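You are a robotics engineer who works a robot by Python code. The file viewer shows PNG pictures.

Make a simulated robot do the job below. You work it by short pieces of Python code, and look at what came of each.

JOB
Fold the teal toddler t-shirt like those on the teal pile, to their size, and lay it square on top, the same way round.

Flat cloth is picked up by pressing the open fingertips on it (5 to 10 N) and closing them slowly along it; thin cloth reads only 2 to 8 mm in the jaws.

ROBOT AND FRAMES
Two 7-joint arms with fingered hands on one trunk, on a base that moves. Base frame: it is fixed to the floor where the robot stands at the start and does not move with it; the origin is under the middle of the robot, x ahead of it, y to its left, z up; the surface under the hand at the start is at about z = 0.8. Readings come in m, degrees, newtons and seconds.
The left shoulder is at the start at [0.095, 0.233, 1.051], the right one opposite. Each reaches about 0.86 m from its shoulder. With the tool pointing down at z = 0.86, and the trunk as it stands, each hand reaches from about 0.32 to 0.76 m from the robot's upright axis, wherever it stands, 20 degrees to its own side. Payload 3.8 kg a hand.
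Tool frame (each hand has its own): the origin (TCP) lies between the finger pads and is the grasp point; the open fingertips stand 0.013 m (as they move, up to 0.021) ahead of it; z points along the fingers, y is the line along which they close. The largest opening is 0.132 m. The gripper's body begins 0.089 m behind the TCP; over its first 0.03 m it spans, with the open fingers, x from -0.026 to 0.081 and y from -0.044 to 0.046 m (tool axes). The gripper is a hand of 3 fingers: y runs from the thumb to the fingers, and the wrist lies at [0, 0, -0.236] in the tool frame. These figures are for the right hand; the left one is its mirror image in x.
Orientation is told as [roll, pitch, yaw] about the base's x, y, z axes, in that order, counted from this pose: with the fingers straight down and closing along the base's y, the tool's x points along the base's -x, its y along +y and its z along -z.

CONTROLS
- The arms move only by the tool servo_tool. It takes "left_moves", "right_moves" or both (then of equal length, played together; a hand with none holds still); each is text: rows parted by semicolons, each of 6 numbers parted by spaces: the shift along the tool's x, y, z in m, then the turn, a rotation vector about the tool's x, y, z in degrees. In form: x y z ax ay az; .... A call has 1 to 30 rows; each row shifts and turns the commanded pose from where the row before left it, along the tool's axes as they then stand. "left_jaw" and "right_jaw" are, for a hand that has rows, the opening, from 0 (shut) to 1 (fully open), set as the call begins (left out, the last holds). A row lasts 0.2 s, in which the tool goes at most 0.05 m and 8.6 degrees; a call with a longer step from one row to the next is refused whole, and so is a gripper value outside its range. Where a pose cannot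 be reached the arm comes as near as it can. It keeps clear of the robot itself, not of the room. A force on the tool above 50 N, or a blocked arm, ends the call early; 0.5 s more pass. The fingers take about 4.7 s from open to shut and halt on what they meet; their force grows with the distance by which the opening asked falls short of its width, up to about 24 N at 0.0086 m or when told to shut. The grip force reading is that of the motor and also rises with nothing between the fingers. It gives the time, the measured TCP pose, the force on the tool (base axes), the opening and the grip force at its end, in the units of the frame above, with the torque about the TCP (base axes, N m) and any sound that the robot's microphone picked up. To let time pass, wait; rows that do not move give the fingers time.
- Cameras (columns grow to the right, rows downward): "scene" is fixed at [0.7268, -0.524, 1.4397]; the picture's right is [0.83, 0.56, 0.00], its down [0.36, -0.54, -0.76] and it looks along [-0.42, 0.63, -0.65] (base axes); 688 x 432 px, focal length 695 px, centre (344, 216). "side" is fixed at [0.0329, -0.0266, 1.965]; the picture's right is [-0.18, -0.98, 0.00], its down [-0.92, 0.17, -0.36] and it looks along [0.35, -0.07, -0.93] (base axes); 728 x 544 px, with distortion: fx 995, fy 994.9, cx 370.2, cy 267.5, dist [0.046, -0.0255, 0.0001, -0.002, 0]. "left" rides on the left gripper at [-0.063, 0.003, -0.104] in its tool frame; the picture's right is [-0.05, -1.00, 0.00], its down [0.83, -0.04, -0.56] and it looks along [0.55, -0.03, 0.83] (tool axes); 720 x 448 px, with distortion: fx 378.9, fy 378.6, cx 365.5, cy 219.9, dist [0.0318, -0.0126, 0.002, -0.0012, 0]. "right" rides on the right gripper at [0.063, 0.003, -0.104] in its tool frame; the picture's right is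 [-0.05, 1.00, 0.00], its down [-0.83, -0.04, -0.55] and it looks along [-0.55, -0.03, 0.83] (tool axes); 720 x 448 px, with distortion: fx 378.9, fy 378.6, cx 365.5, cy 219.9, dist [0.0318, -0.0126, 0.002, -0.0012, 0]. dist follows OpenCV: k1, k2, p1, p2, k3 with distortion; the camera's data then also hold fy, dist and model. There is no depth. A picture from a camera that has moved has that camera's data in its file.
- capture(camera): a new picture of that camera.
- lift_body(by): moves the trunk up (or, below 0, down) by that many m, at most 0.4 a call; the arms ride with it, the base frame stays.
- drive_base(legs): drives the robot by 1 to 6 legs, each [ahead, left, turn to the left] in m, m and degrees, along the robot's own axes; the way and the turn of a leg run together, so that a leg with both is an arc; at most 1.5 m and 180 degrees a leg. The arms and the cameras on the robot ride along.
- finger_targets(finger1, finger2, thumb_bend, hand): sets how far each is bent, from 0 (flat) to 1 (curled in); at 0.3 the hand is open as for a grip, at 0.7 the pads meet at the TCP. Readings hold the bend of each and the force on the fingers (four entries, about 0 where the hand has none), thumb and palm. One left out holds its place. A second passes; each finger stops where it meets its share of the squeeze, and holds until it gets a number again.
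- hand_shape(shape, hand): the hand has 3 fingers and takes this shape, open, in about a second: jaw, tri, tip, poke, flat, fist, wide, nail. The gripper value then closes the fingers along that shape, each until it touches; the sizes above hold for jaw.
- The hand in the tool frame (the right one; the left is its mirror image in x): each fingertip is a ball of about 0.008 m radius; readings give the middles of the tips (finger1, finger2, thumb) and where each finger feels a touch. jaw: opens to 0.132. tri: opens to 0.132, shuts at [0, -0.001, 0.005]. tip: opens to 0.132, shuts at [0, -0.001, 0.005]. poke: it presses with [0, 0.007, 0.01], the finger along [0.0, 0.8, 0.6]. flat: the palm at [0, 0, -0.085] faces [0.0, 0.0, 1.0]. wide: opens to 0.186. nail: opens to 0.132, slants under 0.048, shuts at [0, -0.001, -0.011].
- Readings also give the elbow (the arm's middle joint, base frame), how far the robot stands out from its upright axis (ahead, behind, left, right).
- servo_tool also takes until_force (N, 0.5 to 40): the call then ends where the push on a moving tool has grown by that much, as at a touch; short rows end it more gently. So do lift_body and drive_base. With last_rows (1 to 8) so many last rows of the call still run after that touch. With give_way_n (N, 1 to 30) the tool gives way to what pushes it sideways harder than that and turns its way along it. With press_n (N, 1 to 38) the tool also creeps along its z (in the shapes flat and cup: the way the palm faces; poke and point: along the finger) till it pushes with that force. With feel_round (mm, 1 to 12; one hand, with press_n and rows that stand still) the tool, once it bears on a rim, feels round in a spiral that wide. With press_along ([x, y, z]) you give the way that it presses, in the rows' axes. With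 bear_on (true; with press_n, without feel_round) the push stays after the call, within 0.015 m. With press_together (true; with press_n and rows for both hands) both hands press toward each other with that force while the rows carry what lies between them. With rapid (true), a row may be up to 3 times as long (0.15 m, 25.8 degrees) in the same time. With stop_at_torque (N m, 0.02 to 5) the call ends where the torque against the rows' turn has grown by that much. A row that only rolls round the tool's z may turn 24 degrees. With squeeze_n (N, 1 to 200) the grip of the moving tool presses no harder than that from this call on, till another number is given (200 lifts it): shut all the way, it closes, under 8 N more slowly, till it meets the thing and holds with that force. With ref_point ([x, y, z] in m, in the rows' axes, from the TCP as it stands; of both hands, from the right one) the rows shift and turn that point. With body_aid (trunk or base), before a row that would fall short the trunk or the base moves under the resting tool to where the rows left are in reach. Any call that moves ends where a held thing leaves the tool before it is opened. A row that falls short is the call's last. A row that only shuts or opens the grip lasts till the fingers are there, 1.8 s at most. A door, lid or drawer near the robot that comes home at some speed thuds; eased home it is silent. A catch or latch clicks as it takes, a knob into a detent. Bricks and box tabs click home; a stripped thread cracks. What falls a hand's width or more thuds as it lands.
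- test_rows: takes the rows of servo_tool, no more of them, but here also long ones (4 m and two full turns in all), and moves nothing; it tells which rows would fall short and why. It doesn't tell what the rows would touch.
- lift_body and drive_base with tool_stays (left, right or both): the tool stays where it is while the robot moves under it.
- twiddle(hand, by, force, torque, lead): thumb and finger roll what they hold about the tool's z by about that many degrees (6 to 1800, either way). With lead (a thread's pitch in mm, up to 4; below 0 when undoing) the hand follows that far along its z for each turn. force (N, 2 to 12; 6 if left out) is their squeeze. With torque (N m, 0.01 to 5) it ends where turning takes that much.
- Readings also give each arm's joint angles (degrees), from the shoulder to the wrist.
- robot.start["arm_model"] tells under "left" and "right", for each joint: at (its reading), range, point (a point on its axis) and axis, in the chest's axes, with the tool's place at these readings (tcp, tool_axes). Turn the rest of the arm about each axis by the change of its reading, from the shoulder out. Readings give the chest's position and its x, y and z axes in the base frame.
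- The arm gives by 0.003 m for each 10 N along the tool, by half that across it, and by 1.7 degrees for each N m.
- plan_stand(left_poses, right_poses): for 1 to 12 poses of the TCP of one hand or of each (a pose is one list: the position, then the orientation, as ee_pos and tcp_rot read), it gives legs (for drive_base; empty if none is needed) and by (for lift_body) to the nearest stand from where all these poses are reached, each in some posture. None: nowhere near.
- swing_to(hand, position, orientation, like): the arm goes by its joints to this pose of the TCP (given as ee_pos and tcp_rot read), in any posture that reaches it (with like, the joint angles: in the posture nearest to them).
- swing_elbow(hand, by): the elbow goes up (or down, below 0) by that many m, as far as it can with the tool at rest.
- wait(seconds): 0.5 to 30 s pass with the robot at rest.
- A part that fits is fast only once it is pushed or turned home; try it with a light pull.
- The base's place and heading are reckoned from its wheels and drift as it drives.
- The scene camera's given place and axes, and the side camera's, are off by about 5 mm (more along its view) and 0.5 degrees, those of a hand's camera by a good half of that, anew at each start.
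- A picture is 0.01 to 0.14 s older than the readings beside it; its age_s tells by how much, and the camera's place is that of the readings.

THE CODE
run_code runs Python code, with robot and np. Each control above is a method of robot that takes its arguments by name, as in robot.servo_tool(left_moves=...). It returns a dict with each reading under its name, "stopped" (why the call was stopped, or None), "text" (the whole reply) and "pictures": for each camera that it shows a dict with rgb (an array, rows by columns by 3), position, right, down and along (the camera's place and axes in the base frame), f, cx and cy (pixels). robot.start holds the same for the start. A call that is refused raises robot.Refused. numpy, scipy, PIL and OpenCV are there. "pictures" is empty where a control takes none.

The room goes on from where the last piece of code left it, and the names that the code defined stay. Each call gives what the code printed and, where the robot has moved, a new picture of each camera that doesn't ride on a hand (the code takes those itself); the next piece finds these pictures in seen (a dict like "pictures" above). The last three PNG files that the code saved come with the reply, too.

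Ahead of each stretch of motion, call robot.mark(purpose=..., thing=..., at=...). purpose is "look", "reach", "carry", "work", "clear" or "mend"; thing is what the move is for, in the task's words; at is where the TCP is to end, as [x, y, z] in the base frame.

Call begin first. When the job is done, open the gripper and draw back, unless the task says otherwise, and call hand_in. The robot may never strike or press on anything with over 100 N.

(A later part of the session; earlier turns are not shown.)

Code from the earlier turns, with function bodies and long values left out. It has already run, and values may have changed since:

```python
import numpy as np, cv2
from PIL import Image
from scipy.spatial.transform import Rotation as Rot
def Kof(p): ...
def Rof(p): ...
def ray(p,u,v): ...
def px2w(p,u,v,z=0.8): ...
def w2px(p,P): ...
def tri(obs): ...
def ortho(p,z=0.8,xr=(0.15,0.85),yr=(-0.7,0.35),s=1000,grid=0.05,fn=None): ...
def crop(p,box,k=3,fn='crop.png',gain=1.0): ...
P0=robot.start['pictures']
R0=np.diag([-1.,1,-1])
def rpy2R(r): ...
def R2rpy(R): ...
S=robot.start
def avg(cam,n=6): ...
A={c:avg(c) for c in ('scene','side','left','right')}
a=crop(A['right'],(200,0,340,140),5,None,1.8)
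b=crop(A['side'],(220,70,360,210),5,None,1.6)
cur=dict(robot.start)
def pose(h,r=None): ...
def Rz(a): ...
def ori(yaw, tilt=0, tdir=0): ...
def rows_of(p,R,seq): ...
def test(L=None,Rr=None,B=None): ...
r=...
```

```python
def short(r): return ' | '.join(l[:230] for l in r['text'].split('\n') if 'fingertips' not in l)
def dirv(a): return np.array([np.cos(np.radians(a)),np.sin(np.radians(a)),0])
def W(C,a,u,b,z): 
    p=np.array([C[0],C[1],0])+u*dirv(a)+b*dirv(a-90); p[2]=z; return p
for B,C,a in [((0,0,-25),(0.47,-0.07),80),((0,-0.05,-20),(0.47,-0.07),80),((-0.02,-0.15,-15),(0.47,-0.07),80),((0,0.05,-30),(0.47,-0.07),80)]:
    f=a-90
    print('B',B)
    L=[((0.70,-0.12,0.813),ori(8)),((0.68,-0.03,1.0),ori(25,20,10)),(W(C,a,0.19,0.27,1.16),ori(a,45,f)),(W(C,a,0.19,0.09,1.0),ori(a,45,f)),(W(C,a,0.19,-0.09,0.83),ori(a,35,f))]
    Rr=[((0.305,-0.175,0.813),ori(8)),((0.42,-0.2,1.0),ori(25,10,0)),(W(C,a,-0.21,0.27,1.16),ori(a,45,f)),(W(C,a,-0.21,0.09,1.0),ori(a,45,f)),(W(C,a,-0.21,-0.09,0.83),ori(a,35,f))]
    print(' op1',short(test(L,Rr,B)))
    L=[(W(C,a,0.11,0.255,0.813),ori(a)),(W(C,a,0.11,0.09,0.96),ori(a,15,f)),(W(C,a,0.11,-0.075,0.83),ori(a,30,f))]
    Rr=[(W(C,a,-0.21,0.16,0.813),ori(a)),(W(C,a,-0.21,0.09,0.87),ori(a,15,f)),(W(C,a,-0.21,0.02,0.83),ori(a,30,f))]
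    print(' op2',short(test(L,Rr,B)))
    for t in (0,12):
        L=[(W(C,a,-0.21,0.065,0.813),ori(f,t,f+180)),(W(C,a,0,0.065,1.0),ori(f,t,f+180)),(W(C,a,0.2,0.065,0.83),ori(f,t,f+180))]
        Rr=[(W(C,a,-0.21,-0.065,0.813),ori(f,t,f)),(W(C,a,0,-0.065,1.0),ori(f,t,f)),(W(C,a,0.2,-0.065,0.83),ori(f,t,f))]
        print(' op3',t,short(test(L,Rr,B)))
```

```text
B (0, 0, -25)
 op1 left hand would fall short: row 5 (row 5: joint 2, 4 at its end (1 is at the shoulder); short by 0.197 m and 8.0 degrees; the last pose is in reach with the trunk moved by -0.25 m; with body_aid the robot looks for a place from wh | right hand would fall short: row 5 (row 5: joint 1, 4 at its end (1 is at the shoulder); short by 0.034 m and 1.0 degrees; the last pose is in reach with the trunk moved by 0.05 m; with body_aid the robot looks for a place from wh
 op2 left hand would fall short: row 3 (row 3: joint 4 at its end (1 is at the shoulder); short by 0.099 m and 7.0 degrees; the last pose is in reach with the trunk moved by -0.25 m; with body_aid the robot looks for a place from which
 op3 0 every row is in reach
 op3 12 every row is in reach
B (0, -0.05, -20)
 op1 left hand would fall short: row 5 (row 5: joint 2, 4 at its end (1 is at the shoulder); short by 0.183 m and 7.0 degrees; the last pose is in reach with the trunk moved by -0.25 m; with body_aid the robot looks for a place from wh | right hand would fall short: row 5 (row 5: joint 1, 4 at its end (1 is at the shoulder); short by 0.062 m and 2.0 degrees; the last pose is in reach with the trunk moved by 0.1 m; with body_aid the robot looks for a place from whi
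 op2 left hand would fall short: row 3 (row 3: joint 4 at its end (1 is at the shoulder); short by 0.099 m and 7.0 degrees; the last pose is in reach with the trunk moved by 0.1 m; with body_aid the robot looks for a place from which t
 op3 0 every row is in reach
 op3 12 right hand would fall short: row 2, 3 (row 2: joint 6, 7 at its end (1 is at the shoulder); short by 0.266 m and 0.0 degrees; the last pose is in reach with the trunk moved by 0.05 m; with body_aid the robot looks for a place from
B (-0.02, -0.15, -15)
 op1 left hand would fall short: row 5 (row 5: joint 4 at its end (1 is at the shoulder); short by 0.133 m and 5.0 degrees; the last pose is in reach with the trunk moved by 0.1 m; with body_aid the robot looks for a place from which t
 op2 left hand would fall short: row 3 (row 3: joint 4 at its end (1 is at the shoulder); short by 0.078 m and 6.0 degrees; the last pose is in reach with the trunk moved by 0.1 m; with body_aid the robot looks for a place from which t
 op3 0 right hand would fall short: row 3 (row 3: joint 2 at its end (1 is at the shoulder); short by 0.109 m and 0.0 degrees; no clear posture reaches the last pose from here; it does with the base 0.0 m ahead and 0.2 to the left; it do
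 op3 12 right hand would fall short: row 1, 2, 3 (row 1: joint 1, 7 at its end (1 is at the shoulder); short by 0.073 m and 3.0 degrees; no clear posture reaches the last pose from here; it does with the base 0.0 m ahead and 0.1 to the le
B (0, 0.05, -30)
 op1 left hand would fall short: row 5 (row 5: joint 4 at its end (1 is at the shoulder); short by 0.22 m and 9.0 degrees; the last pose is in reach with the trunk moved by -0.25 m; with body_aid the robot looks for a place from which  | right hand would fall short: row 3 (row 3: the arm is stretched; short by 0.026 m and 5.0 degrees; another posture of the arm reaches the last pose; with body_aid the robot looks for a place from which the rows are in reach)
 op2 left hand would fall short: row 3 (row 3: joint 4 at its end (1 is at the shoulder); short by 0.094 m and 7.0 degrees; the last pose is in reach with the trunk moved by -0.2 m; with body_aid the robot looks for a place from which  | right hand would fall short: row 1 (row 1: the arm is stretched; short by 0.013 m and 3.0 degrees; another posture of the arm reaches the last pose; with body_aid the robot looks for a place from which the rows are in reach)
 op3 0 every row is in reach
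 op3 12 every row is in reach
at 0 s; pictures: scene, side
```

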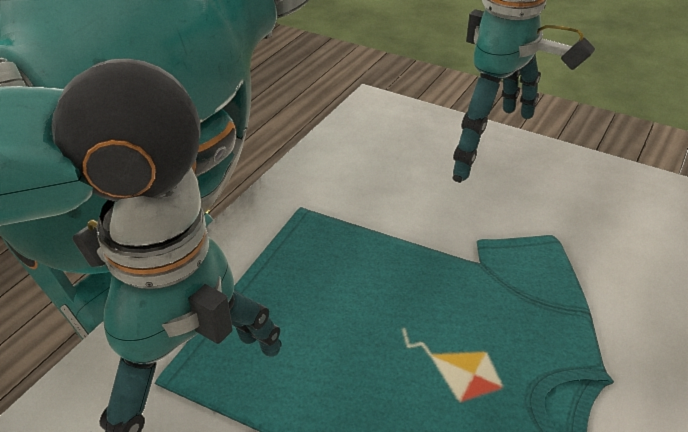

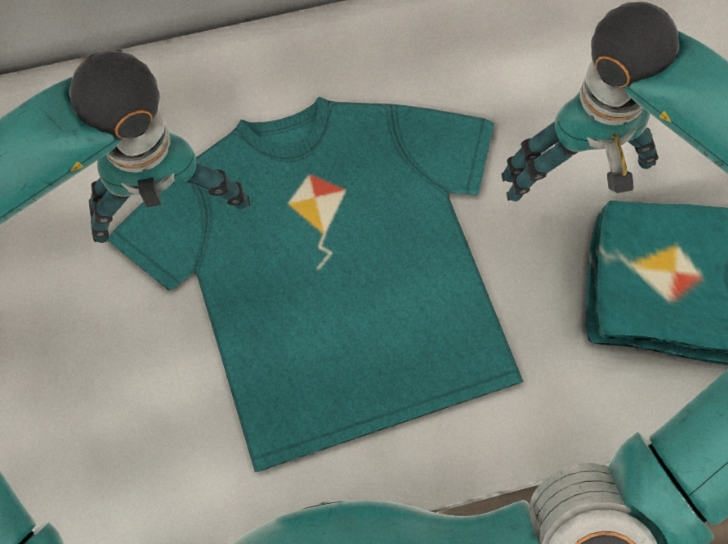

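```python
import re
def short(r): return ' | '.join(re.sub(r'\(1 is at the shoulder\)','',l)[:140] for l in r['text'].split('\n') if 'fingertips' not in l)
for B,C,a in [((0,-0.05,-20),(0.49,-0.06),78),((-0.02,-0.07,-20),(0.49,-0.06),78),((0,-0.1,-15),(0.49,-0.07),78),((-0.02,-0.05,-25),(0.49,-0.07),76)]:
    f=a-90
    print('B',B)
    L=[((0.70,-0.12,0.9),ori(8)),((0.70,-0.12,0.813),ori(8)),((0.68,-0.03,1.0),ori(25,20,10)),(W(C,a,0.19,0.26,1.16),ori(a,45,f)),(W(C,a,0.19,0.09,1.0),ori(a,28,f)),(W(C,a,0.19,-0.09,0.83),ori(a,10,f))]
    Rr=[((0.305,-0.175,0.9),ori(8)),((0.305,-0.175,0.813),ori(8)),((0.42,-0.2,1.0),ori(25,10,0)),(W(C,a,-0.21,0.26,1.16),ori(a,45,f)),(W(C,a,-0.21,0.09,1.0),ori(a,28,f)),(W(C,a,-0.21,-0.09,0.83),ori(a,10,f))]
    print(' op1',short(test(L,Rr,B)))
    L=[(W(C,a,0.11,0.255,0.813),ori(a)),(W(C,a,0.11,0.09,0.96),ori(a,5,f)),(W(C,a,0.11,-0.075,0.83),ori(a,15,f))]
    Rr=[(W(C,a,-0.21,0.16,0.813),ori(a)),(W(C,a,-0.21,0.09,0.87),ori(a,15,f)),(W(C,a,-0.21,0.02,0.83),ori(a,30,f))]
    print(' op2',short(test(L,Rr,B)))
    for t in (0,10):
        L=[(W(C,a,-0.21,0.065,0.813),ori(f,t,f+180)),(W(C,a,0,0.065,1.0),ori(f,t,f+180)),(W(C,a,0.2,0.065,0.83),ori(f,t,f+180))]
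        Rr=[(W(C,a,-0.21,-0.065,0.813),ori(f,t,f)),(W(C,a,0,-0.065,1.0),ori(f,t,f)),(W(C,a,0.2,-0.065,0.83),ori(f,t,f))]
        print(' op3',t,short(test(L,Rr,B)))
```

```text
B (0, -0.05, -20)
 op1 every row is in reach
 op2 left hand would fall short: row 3 (row 3: joint 4 at its end ; short by 0.03 m and 1.0 degrees; another posture of the arm reaches the last 
 op3 0 right hand would fall short: row 3 (row 3: joint 2 at its end ; short by 0.038 m and 0.0 degrees; no clear posture reaches the last pose fro
 op3 10 right hand would fall short: row 3 (row 3: joint 2 at its end ; short by 0.012 m and 0.0 degrees; no clear posture reaches the last pose fro
B (-0.02, -0.07, -20)
 op1 every row is in reach
 op2 left hand would fall short: row 3 (row 3: joint 4 at its end ; short by 0.017 m and 1.0 degrees; another posture of the arm reaches the last
 op3 0 right hand would fall short: row 3 (row 3: joint 2 at its end ; short by 0.084 m and 0.0 degrees; no clear posture reaches the last pose fro
 op3 10 right hand would fall short: row 3 (row 3: joint 2 at its end ; short by 0.052 m and 0.0 degrees; no clear posture reaches the last pose fro
B (0, -0.1, -15)
 op1 every row is in reach
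 op2 left hand would fall short: row 3 (row 3: joint 4 at its end ; short by 0.02 m and 1.0 degrees; another posture of the arm reaches the last 
 op3 0 right hand would fall short: row 3 (row 3: joint 2 at its end ; short by 0.054 m and 0.0 degrees; no clear posture reaches the last pose fro
 op3 10 right hand would fall short: row 1, 2, 3 (row 1: joint 1, 7 at its end ; short by 0.038 m and 2.0 degrees; no clear posture reaches the last
B (-0.02, -0.05, -25)
 op1 every row is in reach
 op2 left hand would fall short: row 3 (row 3: joint 4 at its end ; short by 0.025 m and 1.0 degrees; another posture of the arm reaches the last | right hand would fall short: row 1 (row 1: the arm is stretched; short by 0.003 m and 1.0 degrees; another posture of the arm reaches the la
 op3 0 right hand would fall short: row 3 (row 3: joint 2 at its end ; short by 0.088 m and 0.0 degrees; no clear posture reaches the last pose fro
 op3 10 right hand would fall short: row 3 (row 3: joint 2 at its end ; short by 0.054 m and 0.0 degrees; no clear posture reaches the last pose fro
at 0 s; pictures: scene, side
```

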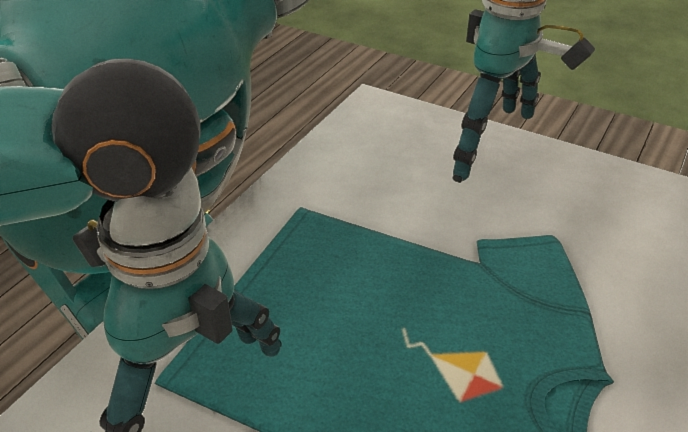

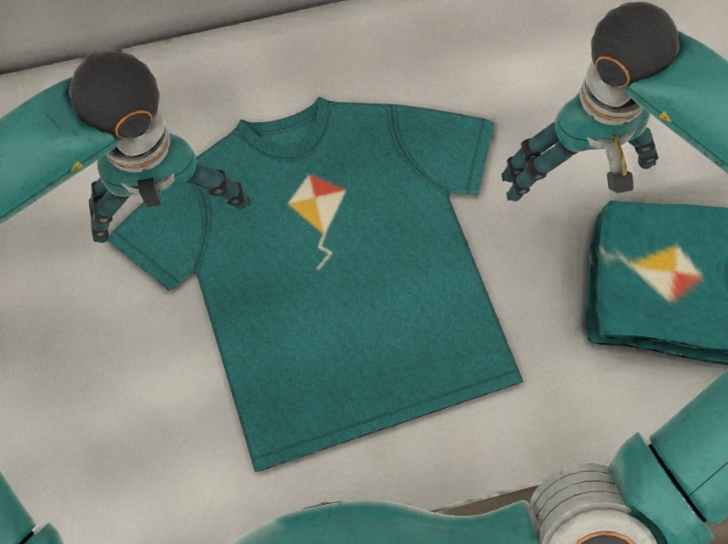

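```python
def show(r,keys=('ee_pos','tcp_rot','wrist_force','finger_gap','grip_force')):
    print('t',r['t'],'stopped',r['stopped'],'base',r.get('robot x, y, heading'))
    for h in ('left','right'):
        print(' ',h,*[f"{k}={r.get(h+'_'+k)}" for k in keys])
def upd(r):
    cur.update({k:v for k,v in r.items() if k!='pictures'}); return r
robot.mark(purpose='reach',thing='teal toddler t-shirt',at=[0.70,-0.12,0.81])
r=upd(robot.drive_base(legs=[[0.008,-0.05,-20]]))
print(r['text'])
A1={c:avg(c,4) for c in ('scene','side','left','right')}
Image.fromarray(A1['right']['rgb']).save('r1.png'); Image.fromarray(A1['left']['rgb']).save('l1.png')
ortho(A1['right'],z=0.835,xr=(0.2,0.6),yr=(-0.75,-0.25),s=2000,fn='o1.png')
```

```text
t: 1.8
left_ee_pos: [0.5082, -0.1224, 0.9979]
left_tcp_rot: [0.4, -0.3, -20.0]
left_wrist_force: [0.1, 0.0, 0.0]
left_moment: [0.0, 0.02, -0.01]
left_finger_gap: 0.132
left_grip_force: 0.1
left_shape: jaw
left_bend: [0.3, 0.3, 0.3]
left_finger forces: [0.0, 0.0, 0.0, 0.0, 0.0, 0.0]
left_fingertips: [[-0.0113, 0.0743, 0.0057], [0.0123, 0.0736, 0.0054], [0.0003, -0.0758, 0.0039]]
left_joint angles: [134.9, 60.0, -74.9, 95.2, -68.8, 100.8, -22.0]
left_elbow: [0.469, 0.1661, 1.169]
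right_ee_pos: [0.3201, -0.5263, 1.0018]
right_tcp_rot: [-0.4, -0.5, -20.3]
right_wrist_force: [-0.1, -0.1, 0.0]
right_moment: [0.02, -0.02, 0.01]
right_finger_gap: 0.132
right_grip_force: 0.0
right_shape: jaw
right_bend: [0.3, 0.3, 0.3]
right_finger forces: [0.1, 0.0, 0.0, 0.1, 0.0, 0.0]
right_fingertips: [[0.012, 0.0747, 0.0047], [-0.0121, 0.0728, 0.0048], [-0.0001, -0.0752, 0.0033]]
right_joint angles: [152.8, 94.3, -102.7, 104.7, -65.8, 98.4, 129.9]
right_elbow: [0.0349, -0.5972, 1.182]
trunk travel left (down, up): [-0.34, 0.141]
robot x, y, heading: [0.0001, -0.0488, -20.2]
stands out: [0.59, 0.28, 0.43, 0.58]
chest position: [0.0447, -0.0678, 1.0395]
chest axes: [[0.8134, -0.3017, -0.4974], [0.3478, 0.9376, 0.0002], [0.4663, -0.1732, 0.8675]]
at 2 s; pictures: scene, side, r1.png, l1.png, o1.png
```

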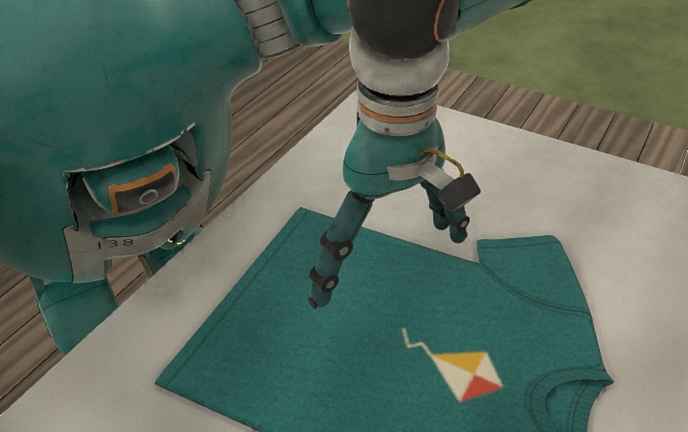

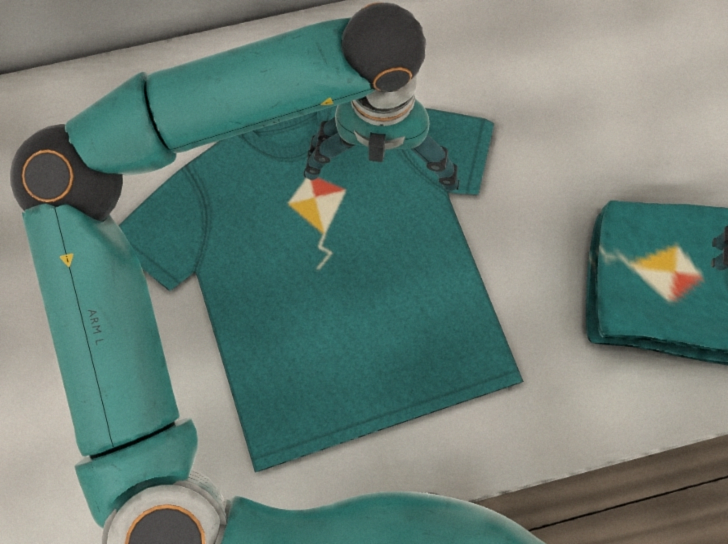

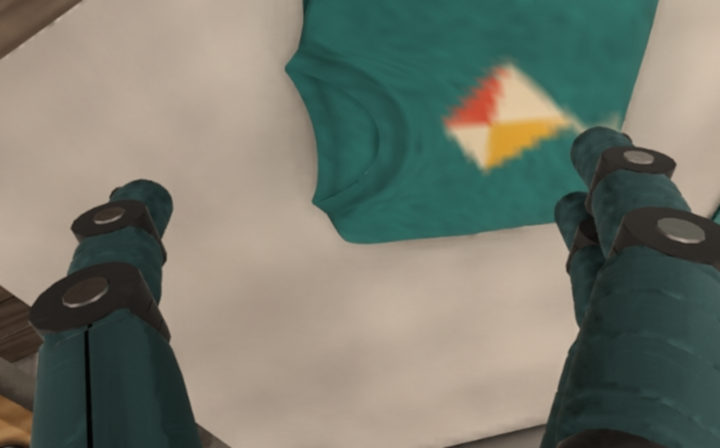

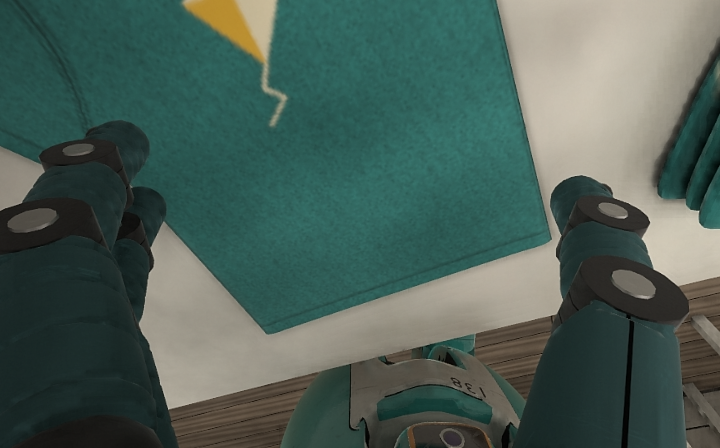

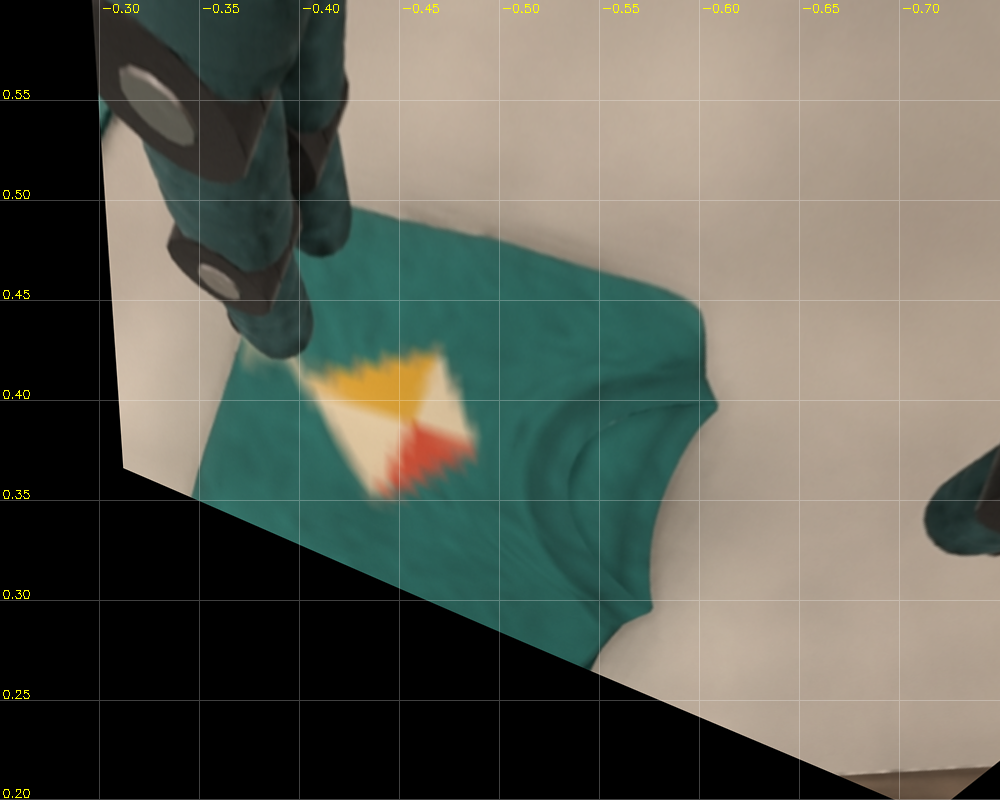

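```python
for s,rr in [((674.1,271.9),(491,124)),((702.5,278.5),(445,124)),((676,244.5),(486,171)),((670.5,301),(508,64)),((629.5,264),(574,121))]:
    print(tri([(A1['side'],*s),(A1['right'],*rr)]))
a=crop(A1['left'],(620,20,720,250),4,'c1.png',1.8)
ortho(A1['side'],z=0.85,xr=(0.2,0.6),yr=(-0.7,-0.25),s=2000,fn='o1.png')
ortho(A1['right'],z=0.85,xr=(0.2,0.6),yr=(-0.7,-0.25),s=2000,fn='o2.png')
```

```text
(array([ 0.3787595 , -0.45933435,  0.85484572]), [np.float64(0.0007), np.float64(0.0007)])
(array([ 0.36375067, -0.48803866,  0.85964715]), [np.float64(0.0013), np.float64(0.0013)])
(array([ 0.41124933, -0.47088231,  0.85725744]), [np.float64(0.0006), np.float64(0.0006)])
(array([ 0.34298702, -0.44246626,  0.86003317]), [np.float64(0.0008), np.float64(0.0008)])
(array([ 0.39714165, -0.40911115,  0.85789185]), [np.float64(0.0006), np.float64(0.0006)])
at 2 s; pictures: c1.png, o1.png, o2.png
```

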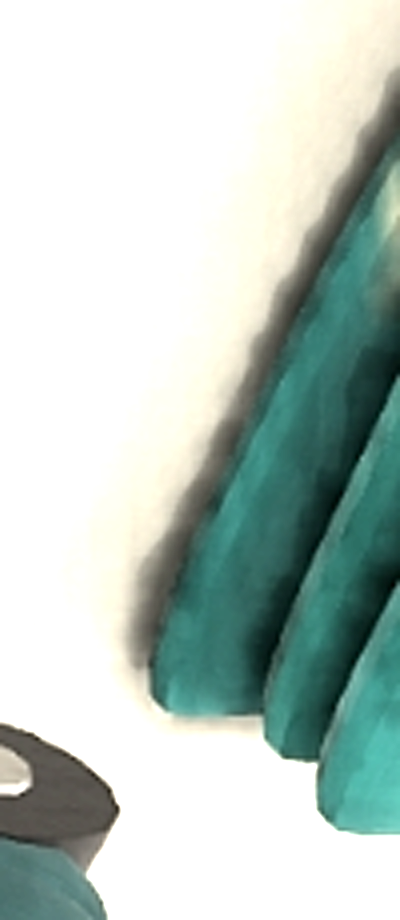

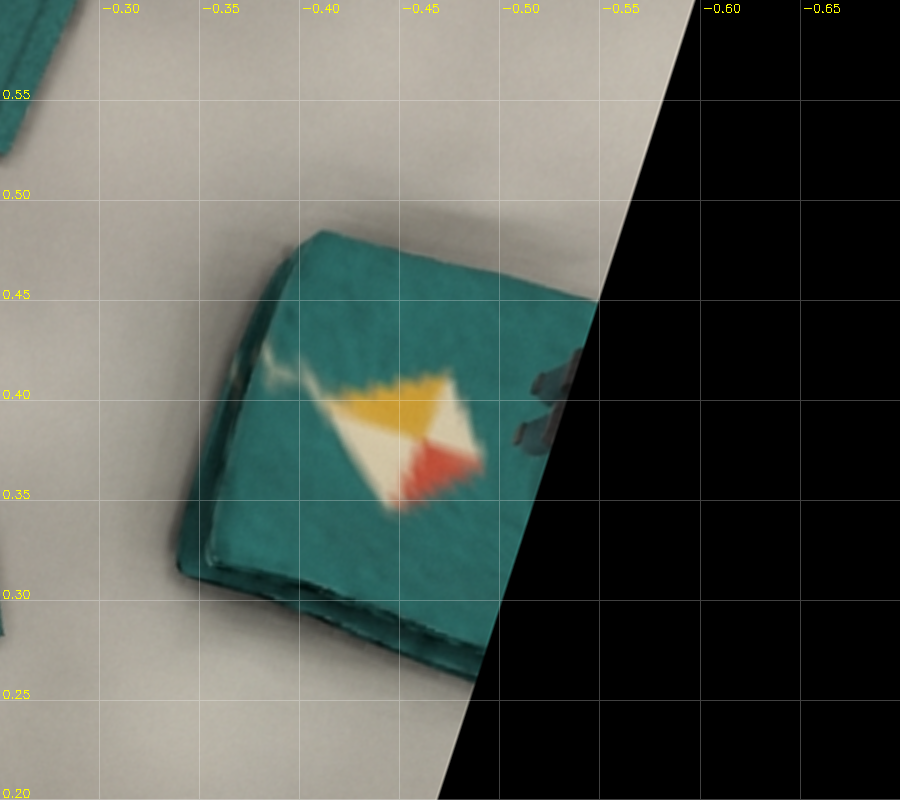

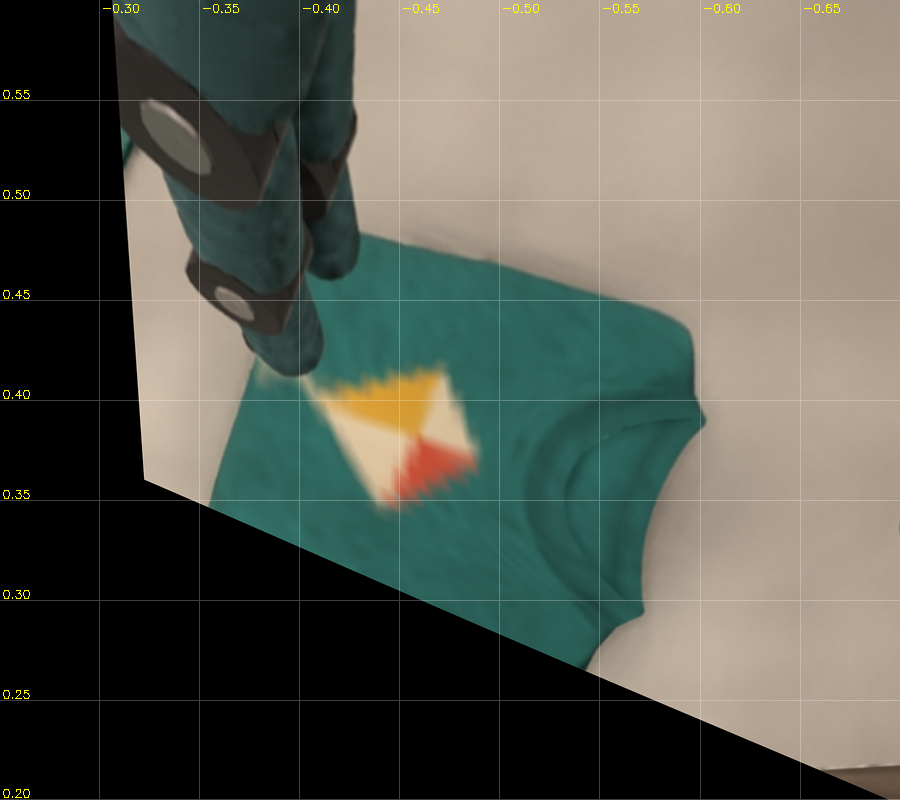

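```python
def teal(rgb):
    f=rgb.astype(float); return (f[...,1]-f[...,0])/(f.sum(-1)+1)
print('left now', [np.round(px2w(A1['left'],u,v,0.802),4) for u,v in [(268,334),(552,241),(272,126),(265,64)]])
print('left 0', [np.round(px2w(A['left'],u,v,0.802),4) for u,v in [(379,304),(356,54),(542,102),(585,40)]])
print('right 0',[np.round(px2w(A['right'],u,v,0.802),4) for u,v in [(498,167),(457,158),(405,249)]])
print('side',[np.round(px2w(A1['side'],u,v,0.802),4) for u,v in [(255,472),(523,381),(317,269),(324,233),(320,97),(243,120),(449,193),(196,273)]])
print('scene',[np.round(px2w(A1['scene'],u,v,0.802),4) for u,v in [(301,207),(156,384),(404,328),(433,355),(613,381),(480,262)]])
ortho(A1['left'],z=0.802,xr=(0.2,0.6),yr=(-0.35,0.15),s=2000,fn='o1.png')
ortho(A['side'],z=0.802,xr=(0.45,0.78),yr=(-0.35,0.15),s=2000,fn='o2.png')
```

```text
left now [array([0.2583, 0.0772, 0.802 ]), array([ 0.3032, -0.2473,  0.802 ]), array([ 0.4892, -0.0342,  0.802 ]), array([ 0.5341, -0.0495,  0.802 ])]
left 0 [array([0.256 , 0.0831, 0.802 ]), array([0.5123, 0.1197, 0.802 ]), array([ 0.4857, -0.0269,  0.802 ]), array([ 0.5306, -0.0433,  0.802 ])]
right 0 [array([ 0.5583, -0.2231,  0.802 ]), array([ 0.5478, -0.2597,  0.802 ]), array([ 0.6468, -0.3043,  0.802 ])]
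side [array([0.2454, 0.0691, 0.802 ]), array([ 0.2932, -0.2616,  0.802 ]), array([ 0.4802, -0.0426,  0.802 ]), array([ 0.5267, -0.0594,  0.802 ]), array([ 0.7221, -0.0874,  0.802 ]), array([0.7063, 0.0185, 0.802 ]), array([ 0.5522, -0.2271,  0.802 ]), array([0.5026, 0.1063, 0.802 ])]
scene [array([0.2472, 0.078 , 0.802 ]), array([ 0.2969, -0.256 ,  0.802 ]), array([ 0.4831, -0.0343,  0.802 ]), array([ 0.5308, -0.0505,  0.802 ]), array([0.713 , 0.0289, 0.802 ]), array([0.5093, 0.1185, 0.802 ])]
at 2 s; pictures: o1.png, o2.png
```

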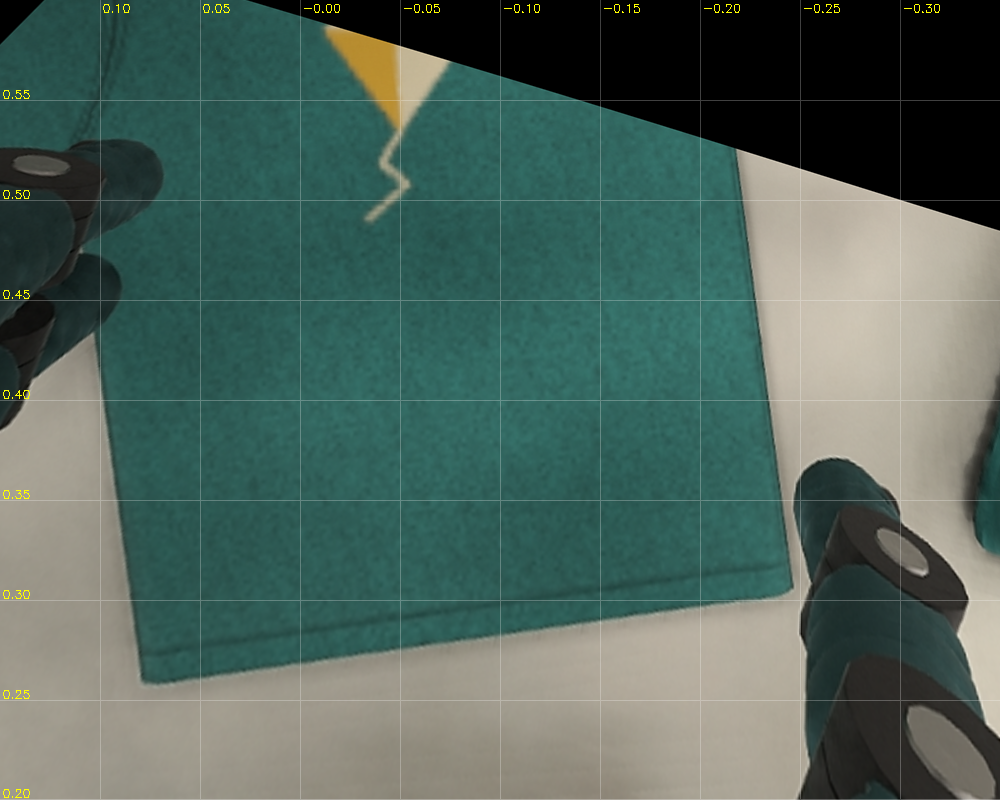

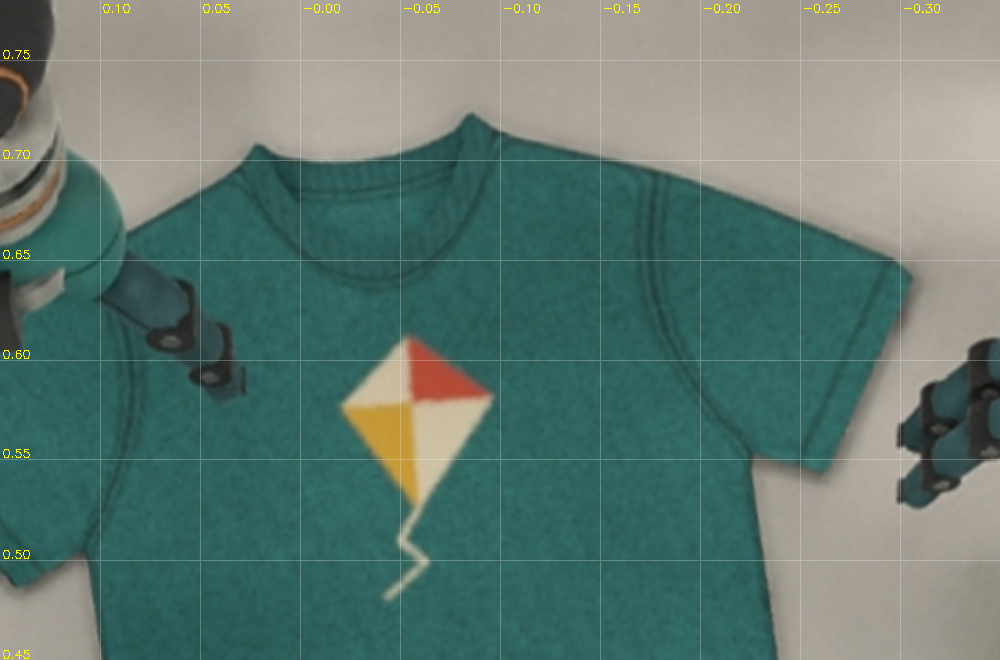

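```python
from scipy.interpolate import CubicSpline, PchipInterpolator
from scipy.spatial.transform import Slerp, RotationSpline
def ease(n,k=0.25):
    # trapezoid speed profile, n steps -> fractions 0..1
    t=(np.arange(n)+.5)/n; v=np.minimum(1,np.minimum(t,1-t)/k+0.15); s=np.cumsum(v); return s/s[-1]
def path(start,keys,n,ts=None,k=0.25):
    ks=[start]+list(keys)
    ts=np.linspace(0,1,len(ks)) if ts is None else np.array([0]+list(ts),float)
    P=np.array([np.array(a,float) for a,_ in ks]); Rs=Rot.from_matrix([b for _,b in ks])
    f=CubicSpline(ts,P,bc_type='natural') if len(ks)>2 else (lambda t:P[0]+np.outer(t,P[1]-P[0]))
    s=np.clip(ease(n,k),0,1); g=Slerp(ts,Rs)
    return list(zip(f(s),g(s).as_matrix()))
def steps(start,seq):
    ps=[start]+seq
    return max(np.linalg.norm(b[0]-a[0]) for a,b in zip(ps,ps[1:])), max(np.degrees(Rot.from_matrix(a[1].T@b[1]).magnitude()) for a,b in zip(ps,ps[1:]))
def go(L=None,Rr=None,dry=False,**kw):
    a={}
    for h,seq in (('left',L),('right',Rr)):
        if seq is not None:
            a[h+'_moves']=rows_of(*pose(h),seq); 
            if dry: print(h,len(seq),np.round(steps(pose(h),seq),3))
    if dry:
        print(short(robot.test_rows(**a))); return
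    r=upd(robot.servo_tool(**a,**kw)); show(r)
    for h,seq in (('left',L),('right',Rr)):
        if seq is not None: print('  err',h,np.round(pose(h)[0]-seq[-1][0],4),round(np.degrees(Rot.from_matrix(pose(h)[1].T@seq[-1][1]).magnitude()),1))
    return r
def hands(tag='',gain=1.4):
    q={c:avg(c,3) for c in ('left','right')}
    for c in q: Image.fromarray(np.clip(cv2.resize(q[c]['rgb'],None,fx=1.5,fy=1.5,interpolation=cv2.INTER_CUBIC)*float(gain),0,255).astype(np.uint8)).save(f'{c}{tag}.png')
    return q
gL=np.array([0.694,-0.1186,0.88]); gR=np.array([0.3056,-0.1744,0.88])
L=path(pose('left'),[((0.63,-0.12,0.965),ori(-3)),(gL,ori(8.2))],14,[0.55,1])
Rr=path(pose('right'),[((0.335,-0.29,0.975),ori(-3)),(gR,ori(8.2))],14,[0.58,1])
go(L,Rr,dry=True)
robot.mark(purpose='reach',thing='teal toddler t-shirt',at=[0.694,-0.1186,0.82])
r=go(L,Rr,left_jaw=0.40,right_jaw=0.40)
print(r['left_fingertips'],r['right_fingertips'],r['left_joint angles'],r['right_joint angles'],r['chest position'])
H1=hands()
```

```text
left 14 [0.021 2.695]
right 14 [0.038 2.602]
every row is in reach
t 5.0 stopped None base [0.0001, -0.0489, -20.2]
  left ee_pos=[0.6936, -0.1183, 0.8795] tcp_rot=[0.1, 0.1, 8.1] wrist_force=[0.1, -0.1, -0.2] finger_gap=0.0512 grip_force=0.0
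  right ee_pos=[0.306, -0.1741, 0.88] tcp_rot=[-0.1, 0.0, 8.2] wrist_force=[-0.2, -0.2, -0.5] finger_gap=0.052 grip_force=0.1
  err left [-0.0004  0.0003 -0.0005] 0.2
  err right [0.0004 0.0003 0.    ] 0.1
[[-0.0126, 0.0339, 0.0048], [0.0124, 0.0339, 0.0053], [-0.0006, -0.0358, 0.0046]] [[0.012, 0.034, 0.0049], [-0.0121, 0.0336, 0.0057], [-0.0002, -0.0355, 0.0043]] [123.4, 46.2, -81.9, 50.6, -80.4, 93.0, -30.0] [149.8, 46.9, -97.3, 126.8, -66.5, 66.7, 164.0] [0.0451, -0.0679, 1.0389]
at 5 s; pictures: scene, side, left.png, right.png
```

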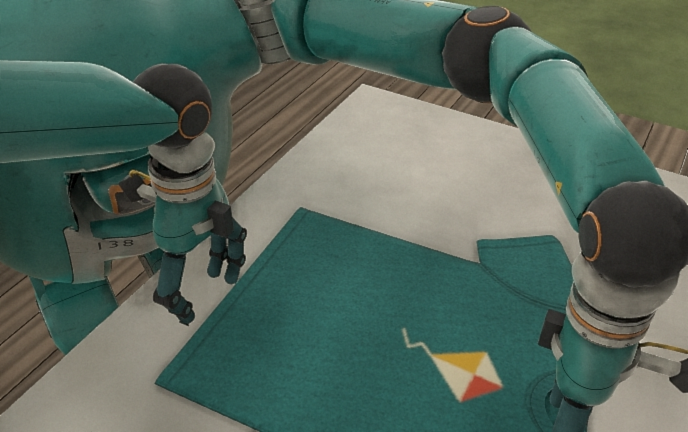

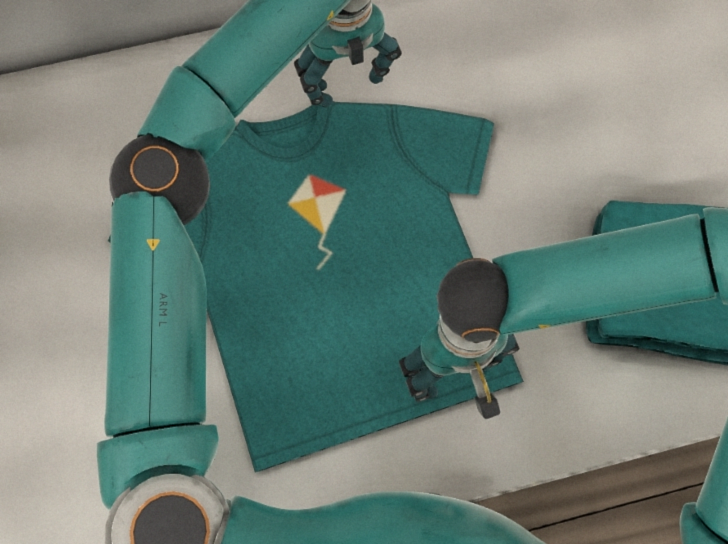

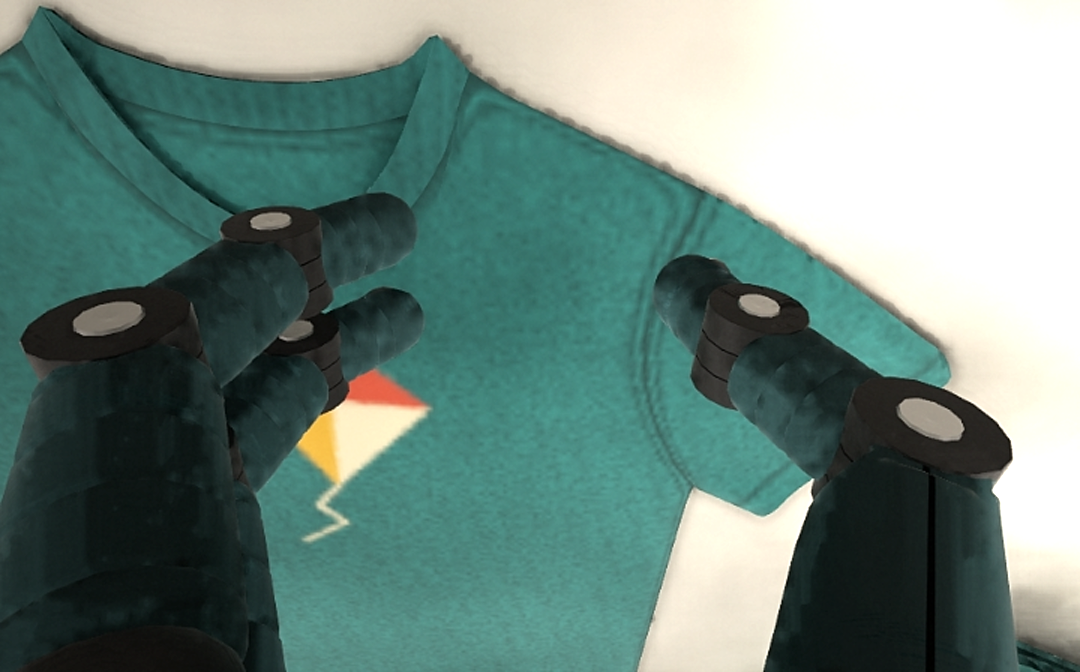

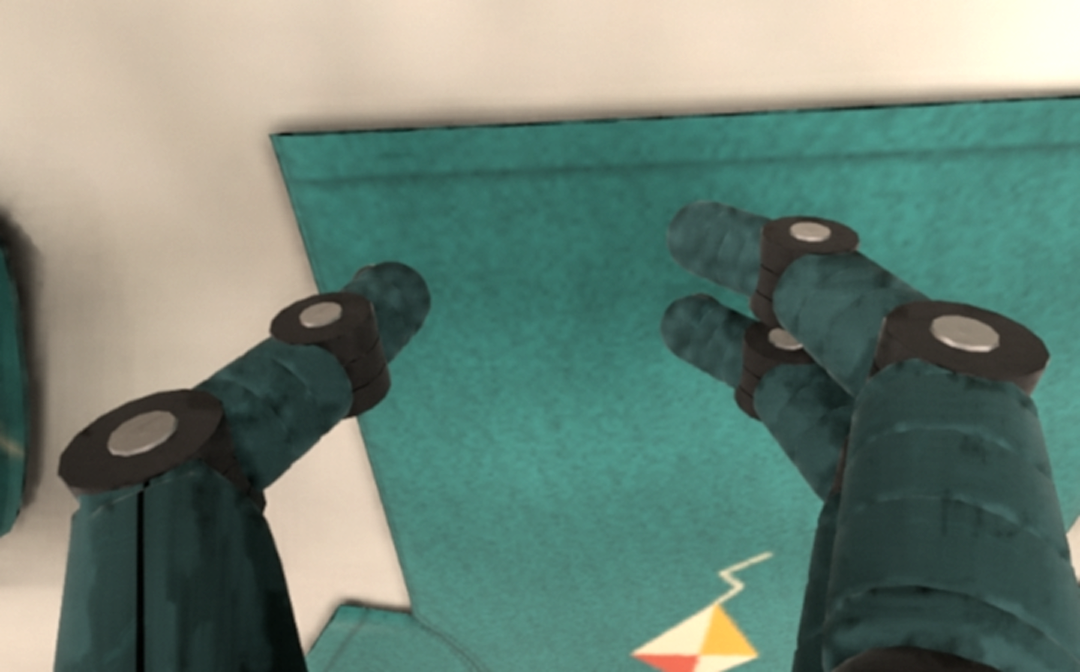

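```python
def hp(c,q,pts,z=0.803): return [np.round(px2w(q[c],(u+.5)/1.5-.5,(v+.5)/1.5-.5,z),4) for u,v in pts]
def uv(p,H=(0.275,-0.088),a=8.2): d=np.array(p[:2])-H; return np.round([d@dirv(a)[:2],d@dirv(a+90)[:2]],4)
for p in hp('left',H1,[(41,7),(437,37),(540,112),(600,140),(693,486),(306,541),(338,484)]): print(p,uv(p))
for p in hp('right',H1,[(272,135),(550,122),(1000,98),(412,610),(771,553),(717,604)]): print(p,uv(p))
for h in ('left','right'):
    p,R=pose(h); print(h,[np.round(w2px(H1[h],p+R@np.array(t))[0]*1.5) for t in cur[h+'_fingertips']])
```

```text
[0.7156 0.0274 0.803 ] [0.4526 0.0514]
[ 0.7295 -0.0787  0.803 ] [ 0.4512 -0.0556]
[ 0.7153 -0.1109  0.803 ] [ 0.4325 -0.0855]
[ 0.7107 -0.1308  0.803 ] [ 0.4251 -0.1045]
[ 0.5646 -0.2114  0.803 ] [ 0.269  -0.1634]
[ 0.4891 -0.0336  0.803 ] [0.2197 0.0233]
[ 0.5346 -0.0495  0.803 ] [0.2624 0.0011]
[ 0.2997 -0.2608  0.803 ] [-0.0002 -0.1746]
[ 0.2876 -0.1755  0.803 ] [-0.     -0.0884]
[ 0.269  -0.0427  0.803 ] [0.0005 0.0457]
[ 0.5596 -0.2281  0.803 ] [ 0.2617 -0.1793]
[ 0.4903 -0.0431  0.803 ] [0.2195 0.0137]
[ 0.5378 -0.059   0.803 ] [ 0.2642 -0.0088]
left [array([390., 237.]), array([402., 335.]), array([711., 302.])]
right [array([709., 232.]), array([696., 327.]), array([388., 299.])]
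at 5 s; pictures: none, as the robot has not moved
```

```python
def SH(u,v,z,H=(0.275,-0.088),a=8.2):
    p=np.array([H[0],H[1],0])+u*dirv(a)+v*dirv(a+90); p[2]=z; return p
tL=SH(0.409,-0.094,0.826); tR=SH(0.018,-0.097,0.826)
robot.mark(purpose='reach',thing='teal toddler t-shirt',at=list(map(float,SH(0.409,-0.094,0.813))))
r=go(path(pose('left'),[(tL,ori(8.2))],4),path(pose('right'),[(tR,ori(8.2))],4))
def still(n): return '; '.join(['0 0 0 0 0 0']*n)
r=upd(robot.servo_tool(left_moves=still(7),right_moves=still(7),press_n=7)); print(r['text'])
H2=hands()
```

```text
t 6.3 stopped None base [0.0001, -0.0489, -20.2]
  left ee_pos=[0.6937, -0.1234, 0.8261] tcp_rot=[0.1, 0.1, 8.0] wrist_force=[0.0, 0.0, -0.1] finger_gap=0.0512 grip_force=0.0
  right ee_pos=[0.3061, -0.1815, 0.8259] tcp_rot=[-0.1, 0.0, 8.3] wrist_force=[-0.2, -0.1, -0.3] finger_gap=0.052 grip_force=0.0
  err left [ 0.0005 -0.0007  0.0001] 0.2
  err right [-0.0006 -0.0001 -0.0001] 0.1
t: 8.0
left_ee_pos: [0.6937, -0.1231, 0.8141]
left_tcp_rot: [0.3, -0.1, 8.0]
left_wrist_force: [0.7, -0.1, 6.8]
left_mean force: [0.34, -0.04, 2.69]
left_moment: [0.27, 0.06, -0.02]
left_finger_gap: 0.052
left_grip_force: 0.1
left_shape: jaw
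left_bend: [0.54, 0.54, 0.55]
left_finger forces: [0.1, 0.0, 0.0, 0.0, 0.1, 0.1]
left_fingertips: [[-0.0126, 0.0339, 0.0048], [0.0124, 0.0339, 0.0053], [-0.0006, -0.0358, 0.0046]]
left_joint angles: [117.8, 44.5, -82.7, 51.6, -82.5, 86.9, -29.0]
left_elbow: [0.4922, 0.0948, 1.0631]
right_ee_pos: [0.3062, -0.181, 0.8176]
right_tcp_rot: [0.0, -0.1, 8.3]
right_wrist_force: [-0.2, -1.6, 7.5]
right_mean force: [-0.23, -0.53, 3.02]
right_moment: [-0.05, -0.06, 0.01]
right_finger_gap: 0.053
right_grip_force: 0.0
right_shape: jaw
right_bend: [0.54, 0.55, 0.54]
right_finger forces: [0.0, 0.0, 0.1, 0.0, 0.0, 0.1]
right_fingertips: [[0.012, 0.034, 0.0049], [-0.0121, 0.0336, 0.0057], [-0.0002, -0.0355, 0.0043]]
right_joint angles: [143.8, 44.0, -102.8, 128.6, -77.4, 61.3, 168.7]
right_elbow: [0.263, -0.4431, 1.1913]
left joints allow a turn about the tool's z of: [140.0, -200.0]
right joints allow a turn about the tool's z of: [20.0, -340.0]
trunk travel left (down, up): [-0.34, 0.141]
robot x, y, heading: [0.0001, -0.0489, -20.2]
stands out: [0.76, 0.28, 0.38, 0.35]
chest position: [0.0441, -0.0677, 1.0388]
chest axes: [[0.813, -0.3018, -0.4979], [0.3481, 0.9375, 0.0002], [0.4667, -0.1735, 0.8672]]
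at 8 s; pictures: scene, side, left.png, right.png
```

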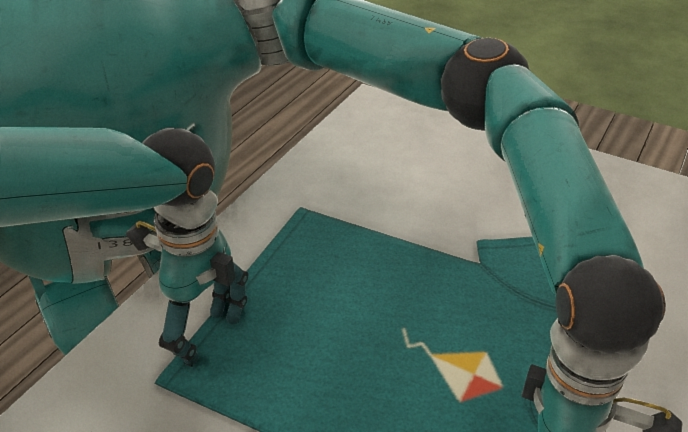

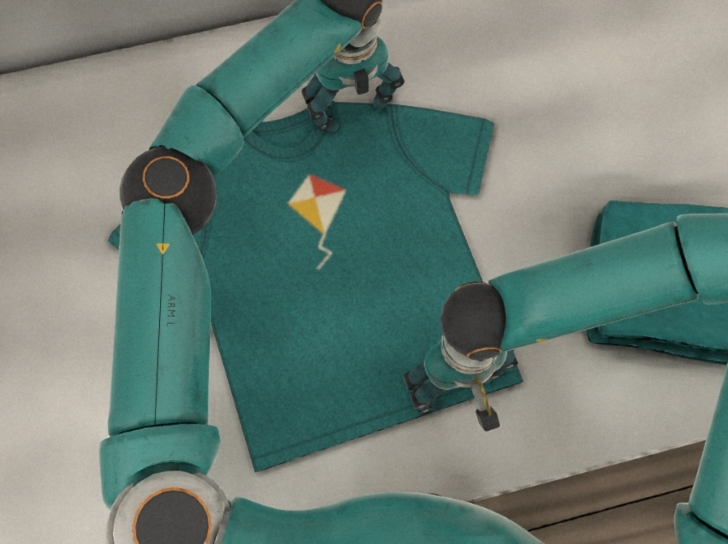

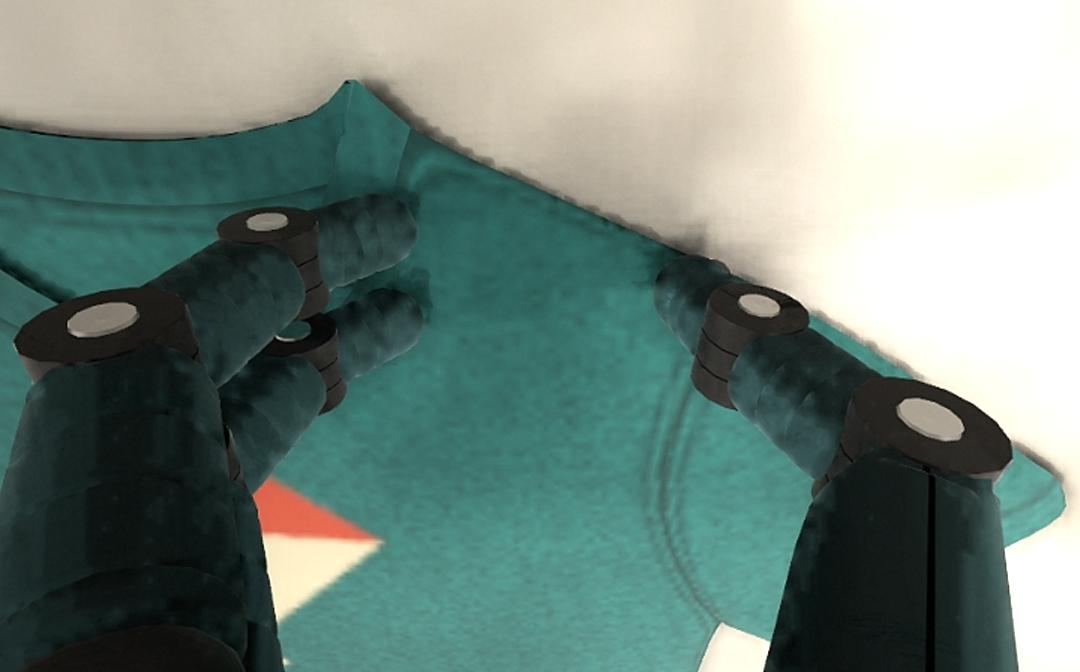

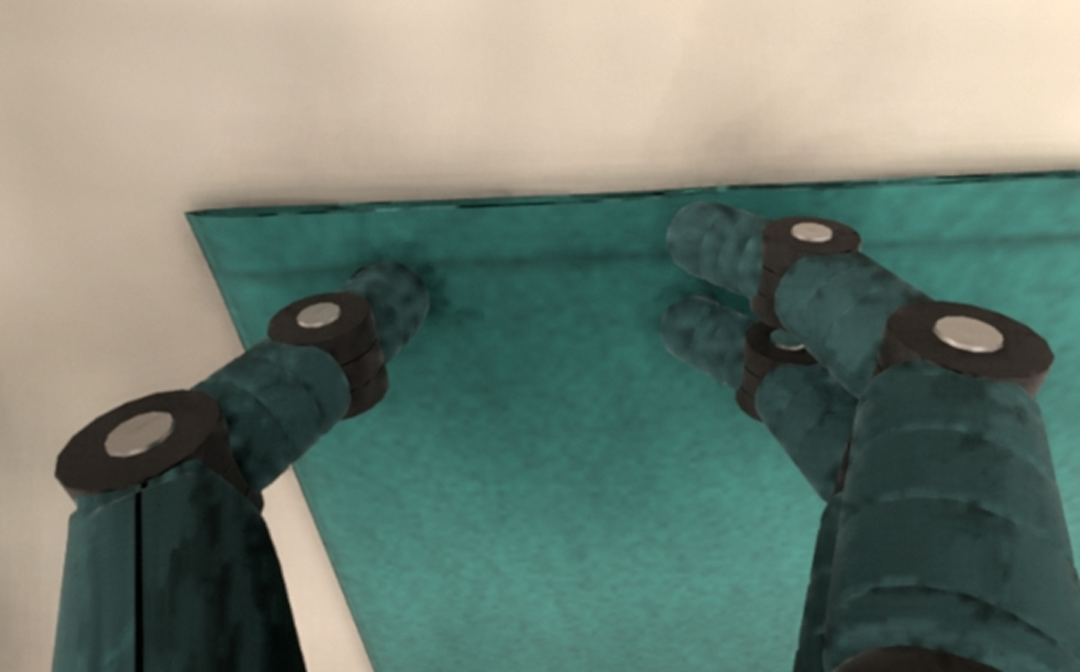

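```python
robot.mark(purpose='work',thing='teal toddler t-shirt',at=[0.694,-0.123,0.814])
r=upd(robot.servo_tool(left_moves=still(12),right_moves=still(12),press_n=7,left_jaw=0,right_jaw=0)); show(r)
print(r['left_fingertips'],r['right_fingertips'],r['left_finger forces'],r['right_finger forces'])
H3=hands()
```

```text
t 13.6 stopped None base [0.0001, -0.0489, -20.2]
  left ee_pos=[0.6934, -0.123, 0.8139] tcp_rot=[0.0, -0.3, 8.5] wrist_force=[-0.3, 0.9, 6.8] finger_gap=0.0 grip_force=23.7
  right ee_pos=[0.3064, -0.1808, 0.8179] tcp_rot=[0.0, -0.2, 8.3] wrist_force=[0.6, 1.4, 6.8] finger_gap=0.0008 grip_force=24.4
[[-0.0117, 0.0089, 0.0047], [0.0118, 0.0115, 0.0049], [0.0005, -0.0038, 0.0039]] [[0.0119, 0.0078, 0.0051], [-0.0124, 0.0071, 0.0053], [-0.0008, -0.0099, 0.004]] [0.1, 0.0, 0.0, 0.0, 0.0, 0.0] [0.0, 0.2, 0.1, 0.0, 0.0, 0.0]
at 14 s; pictures: scene, side, left.png, right.png
```

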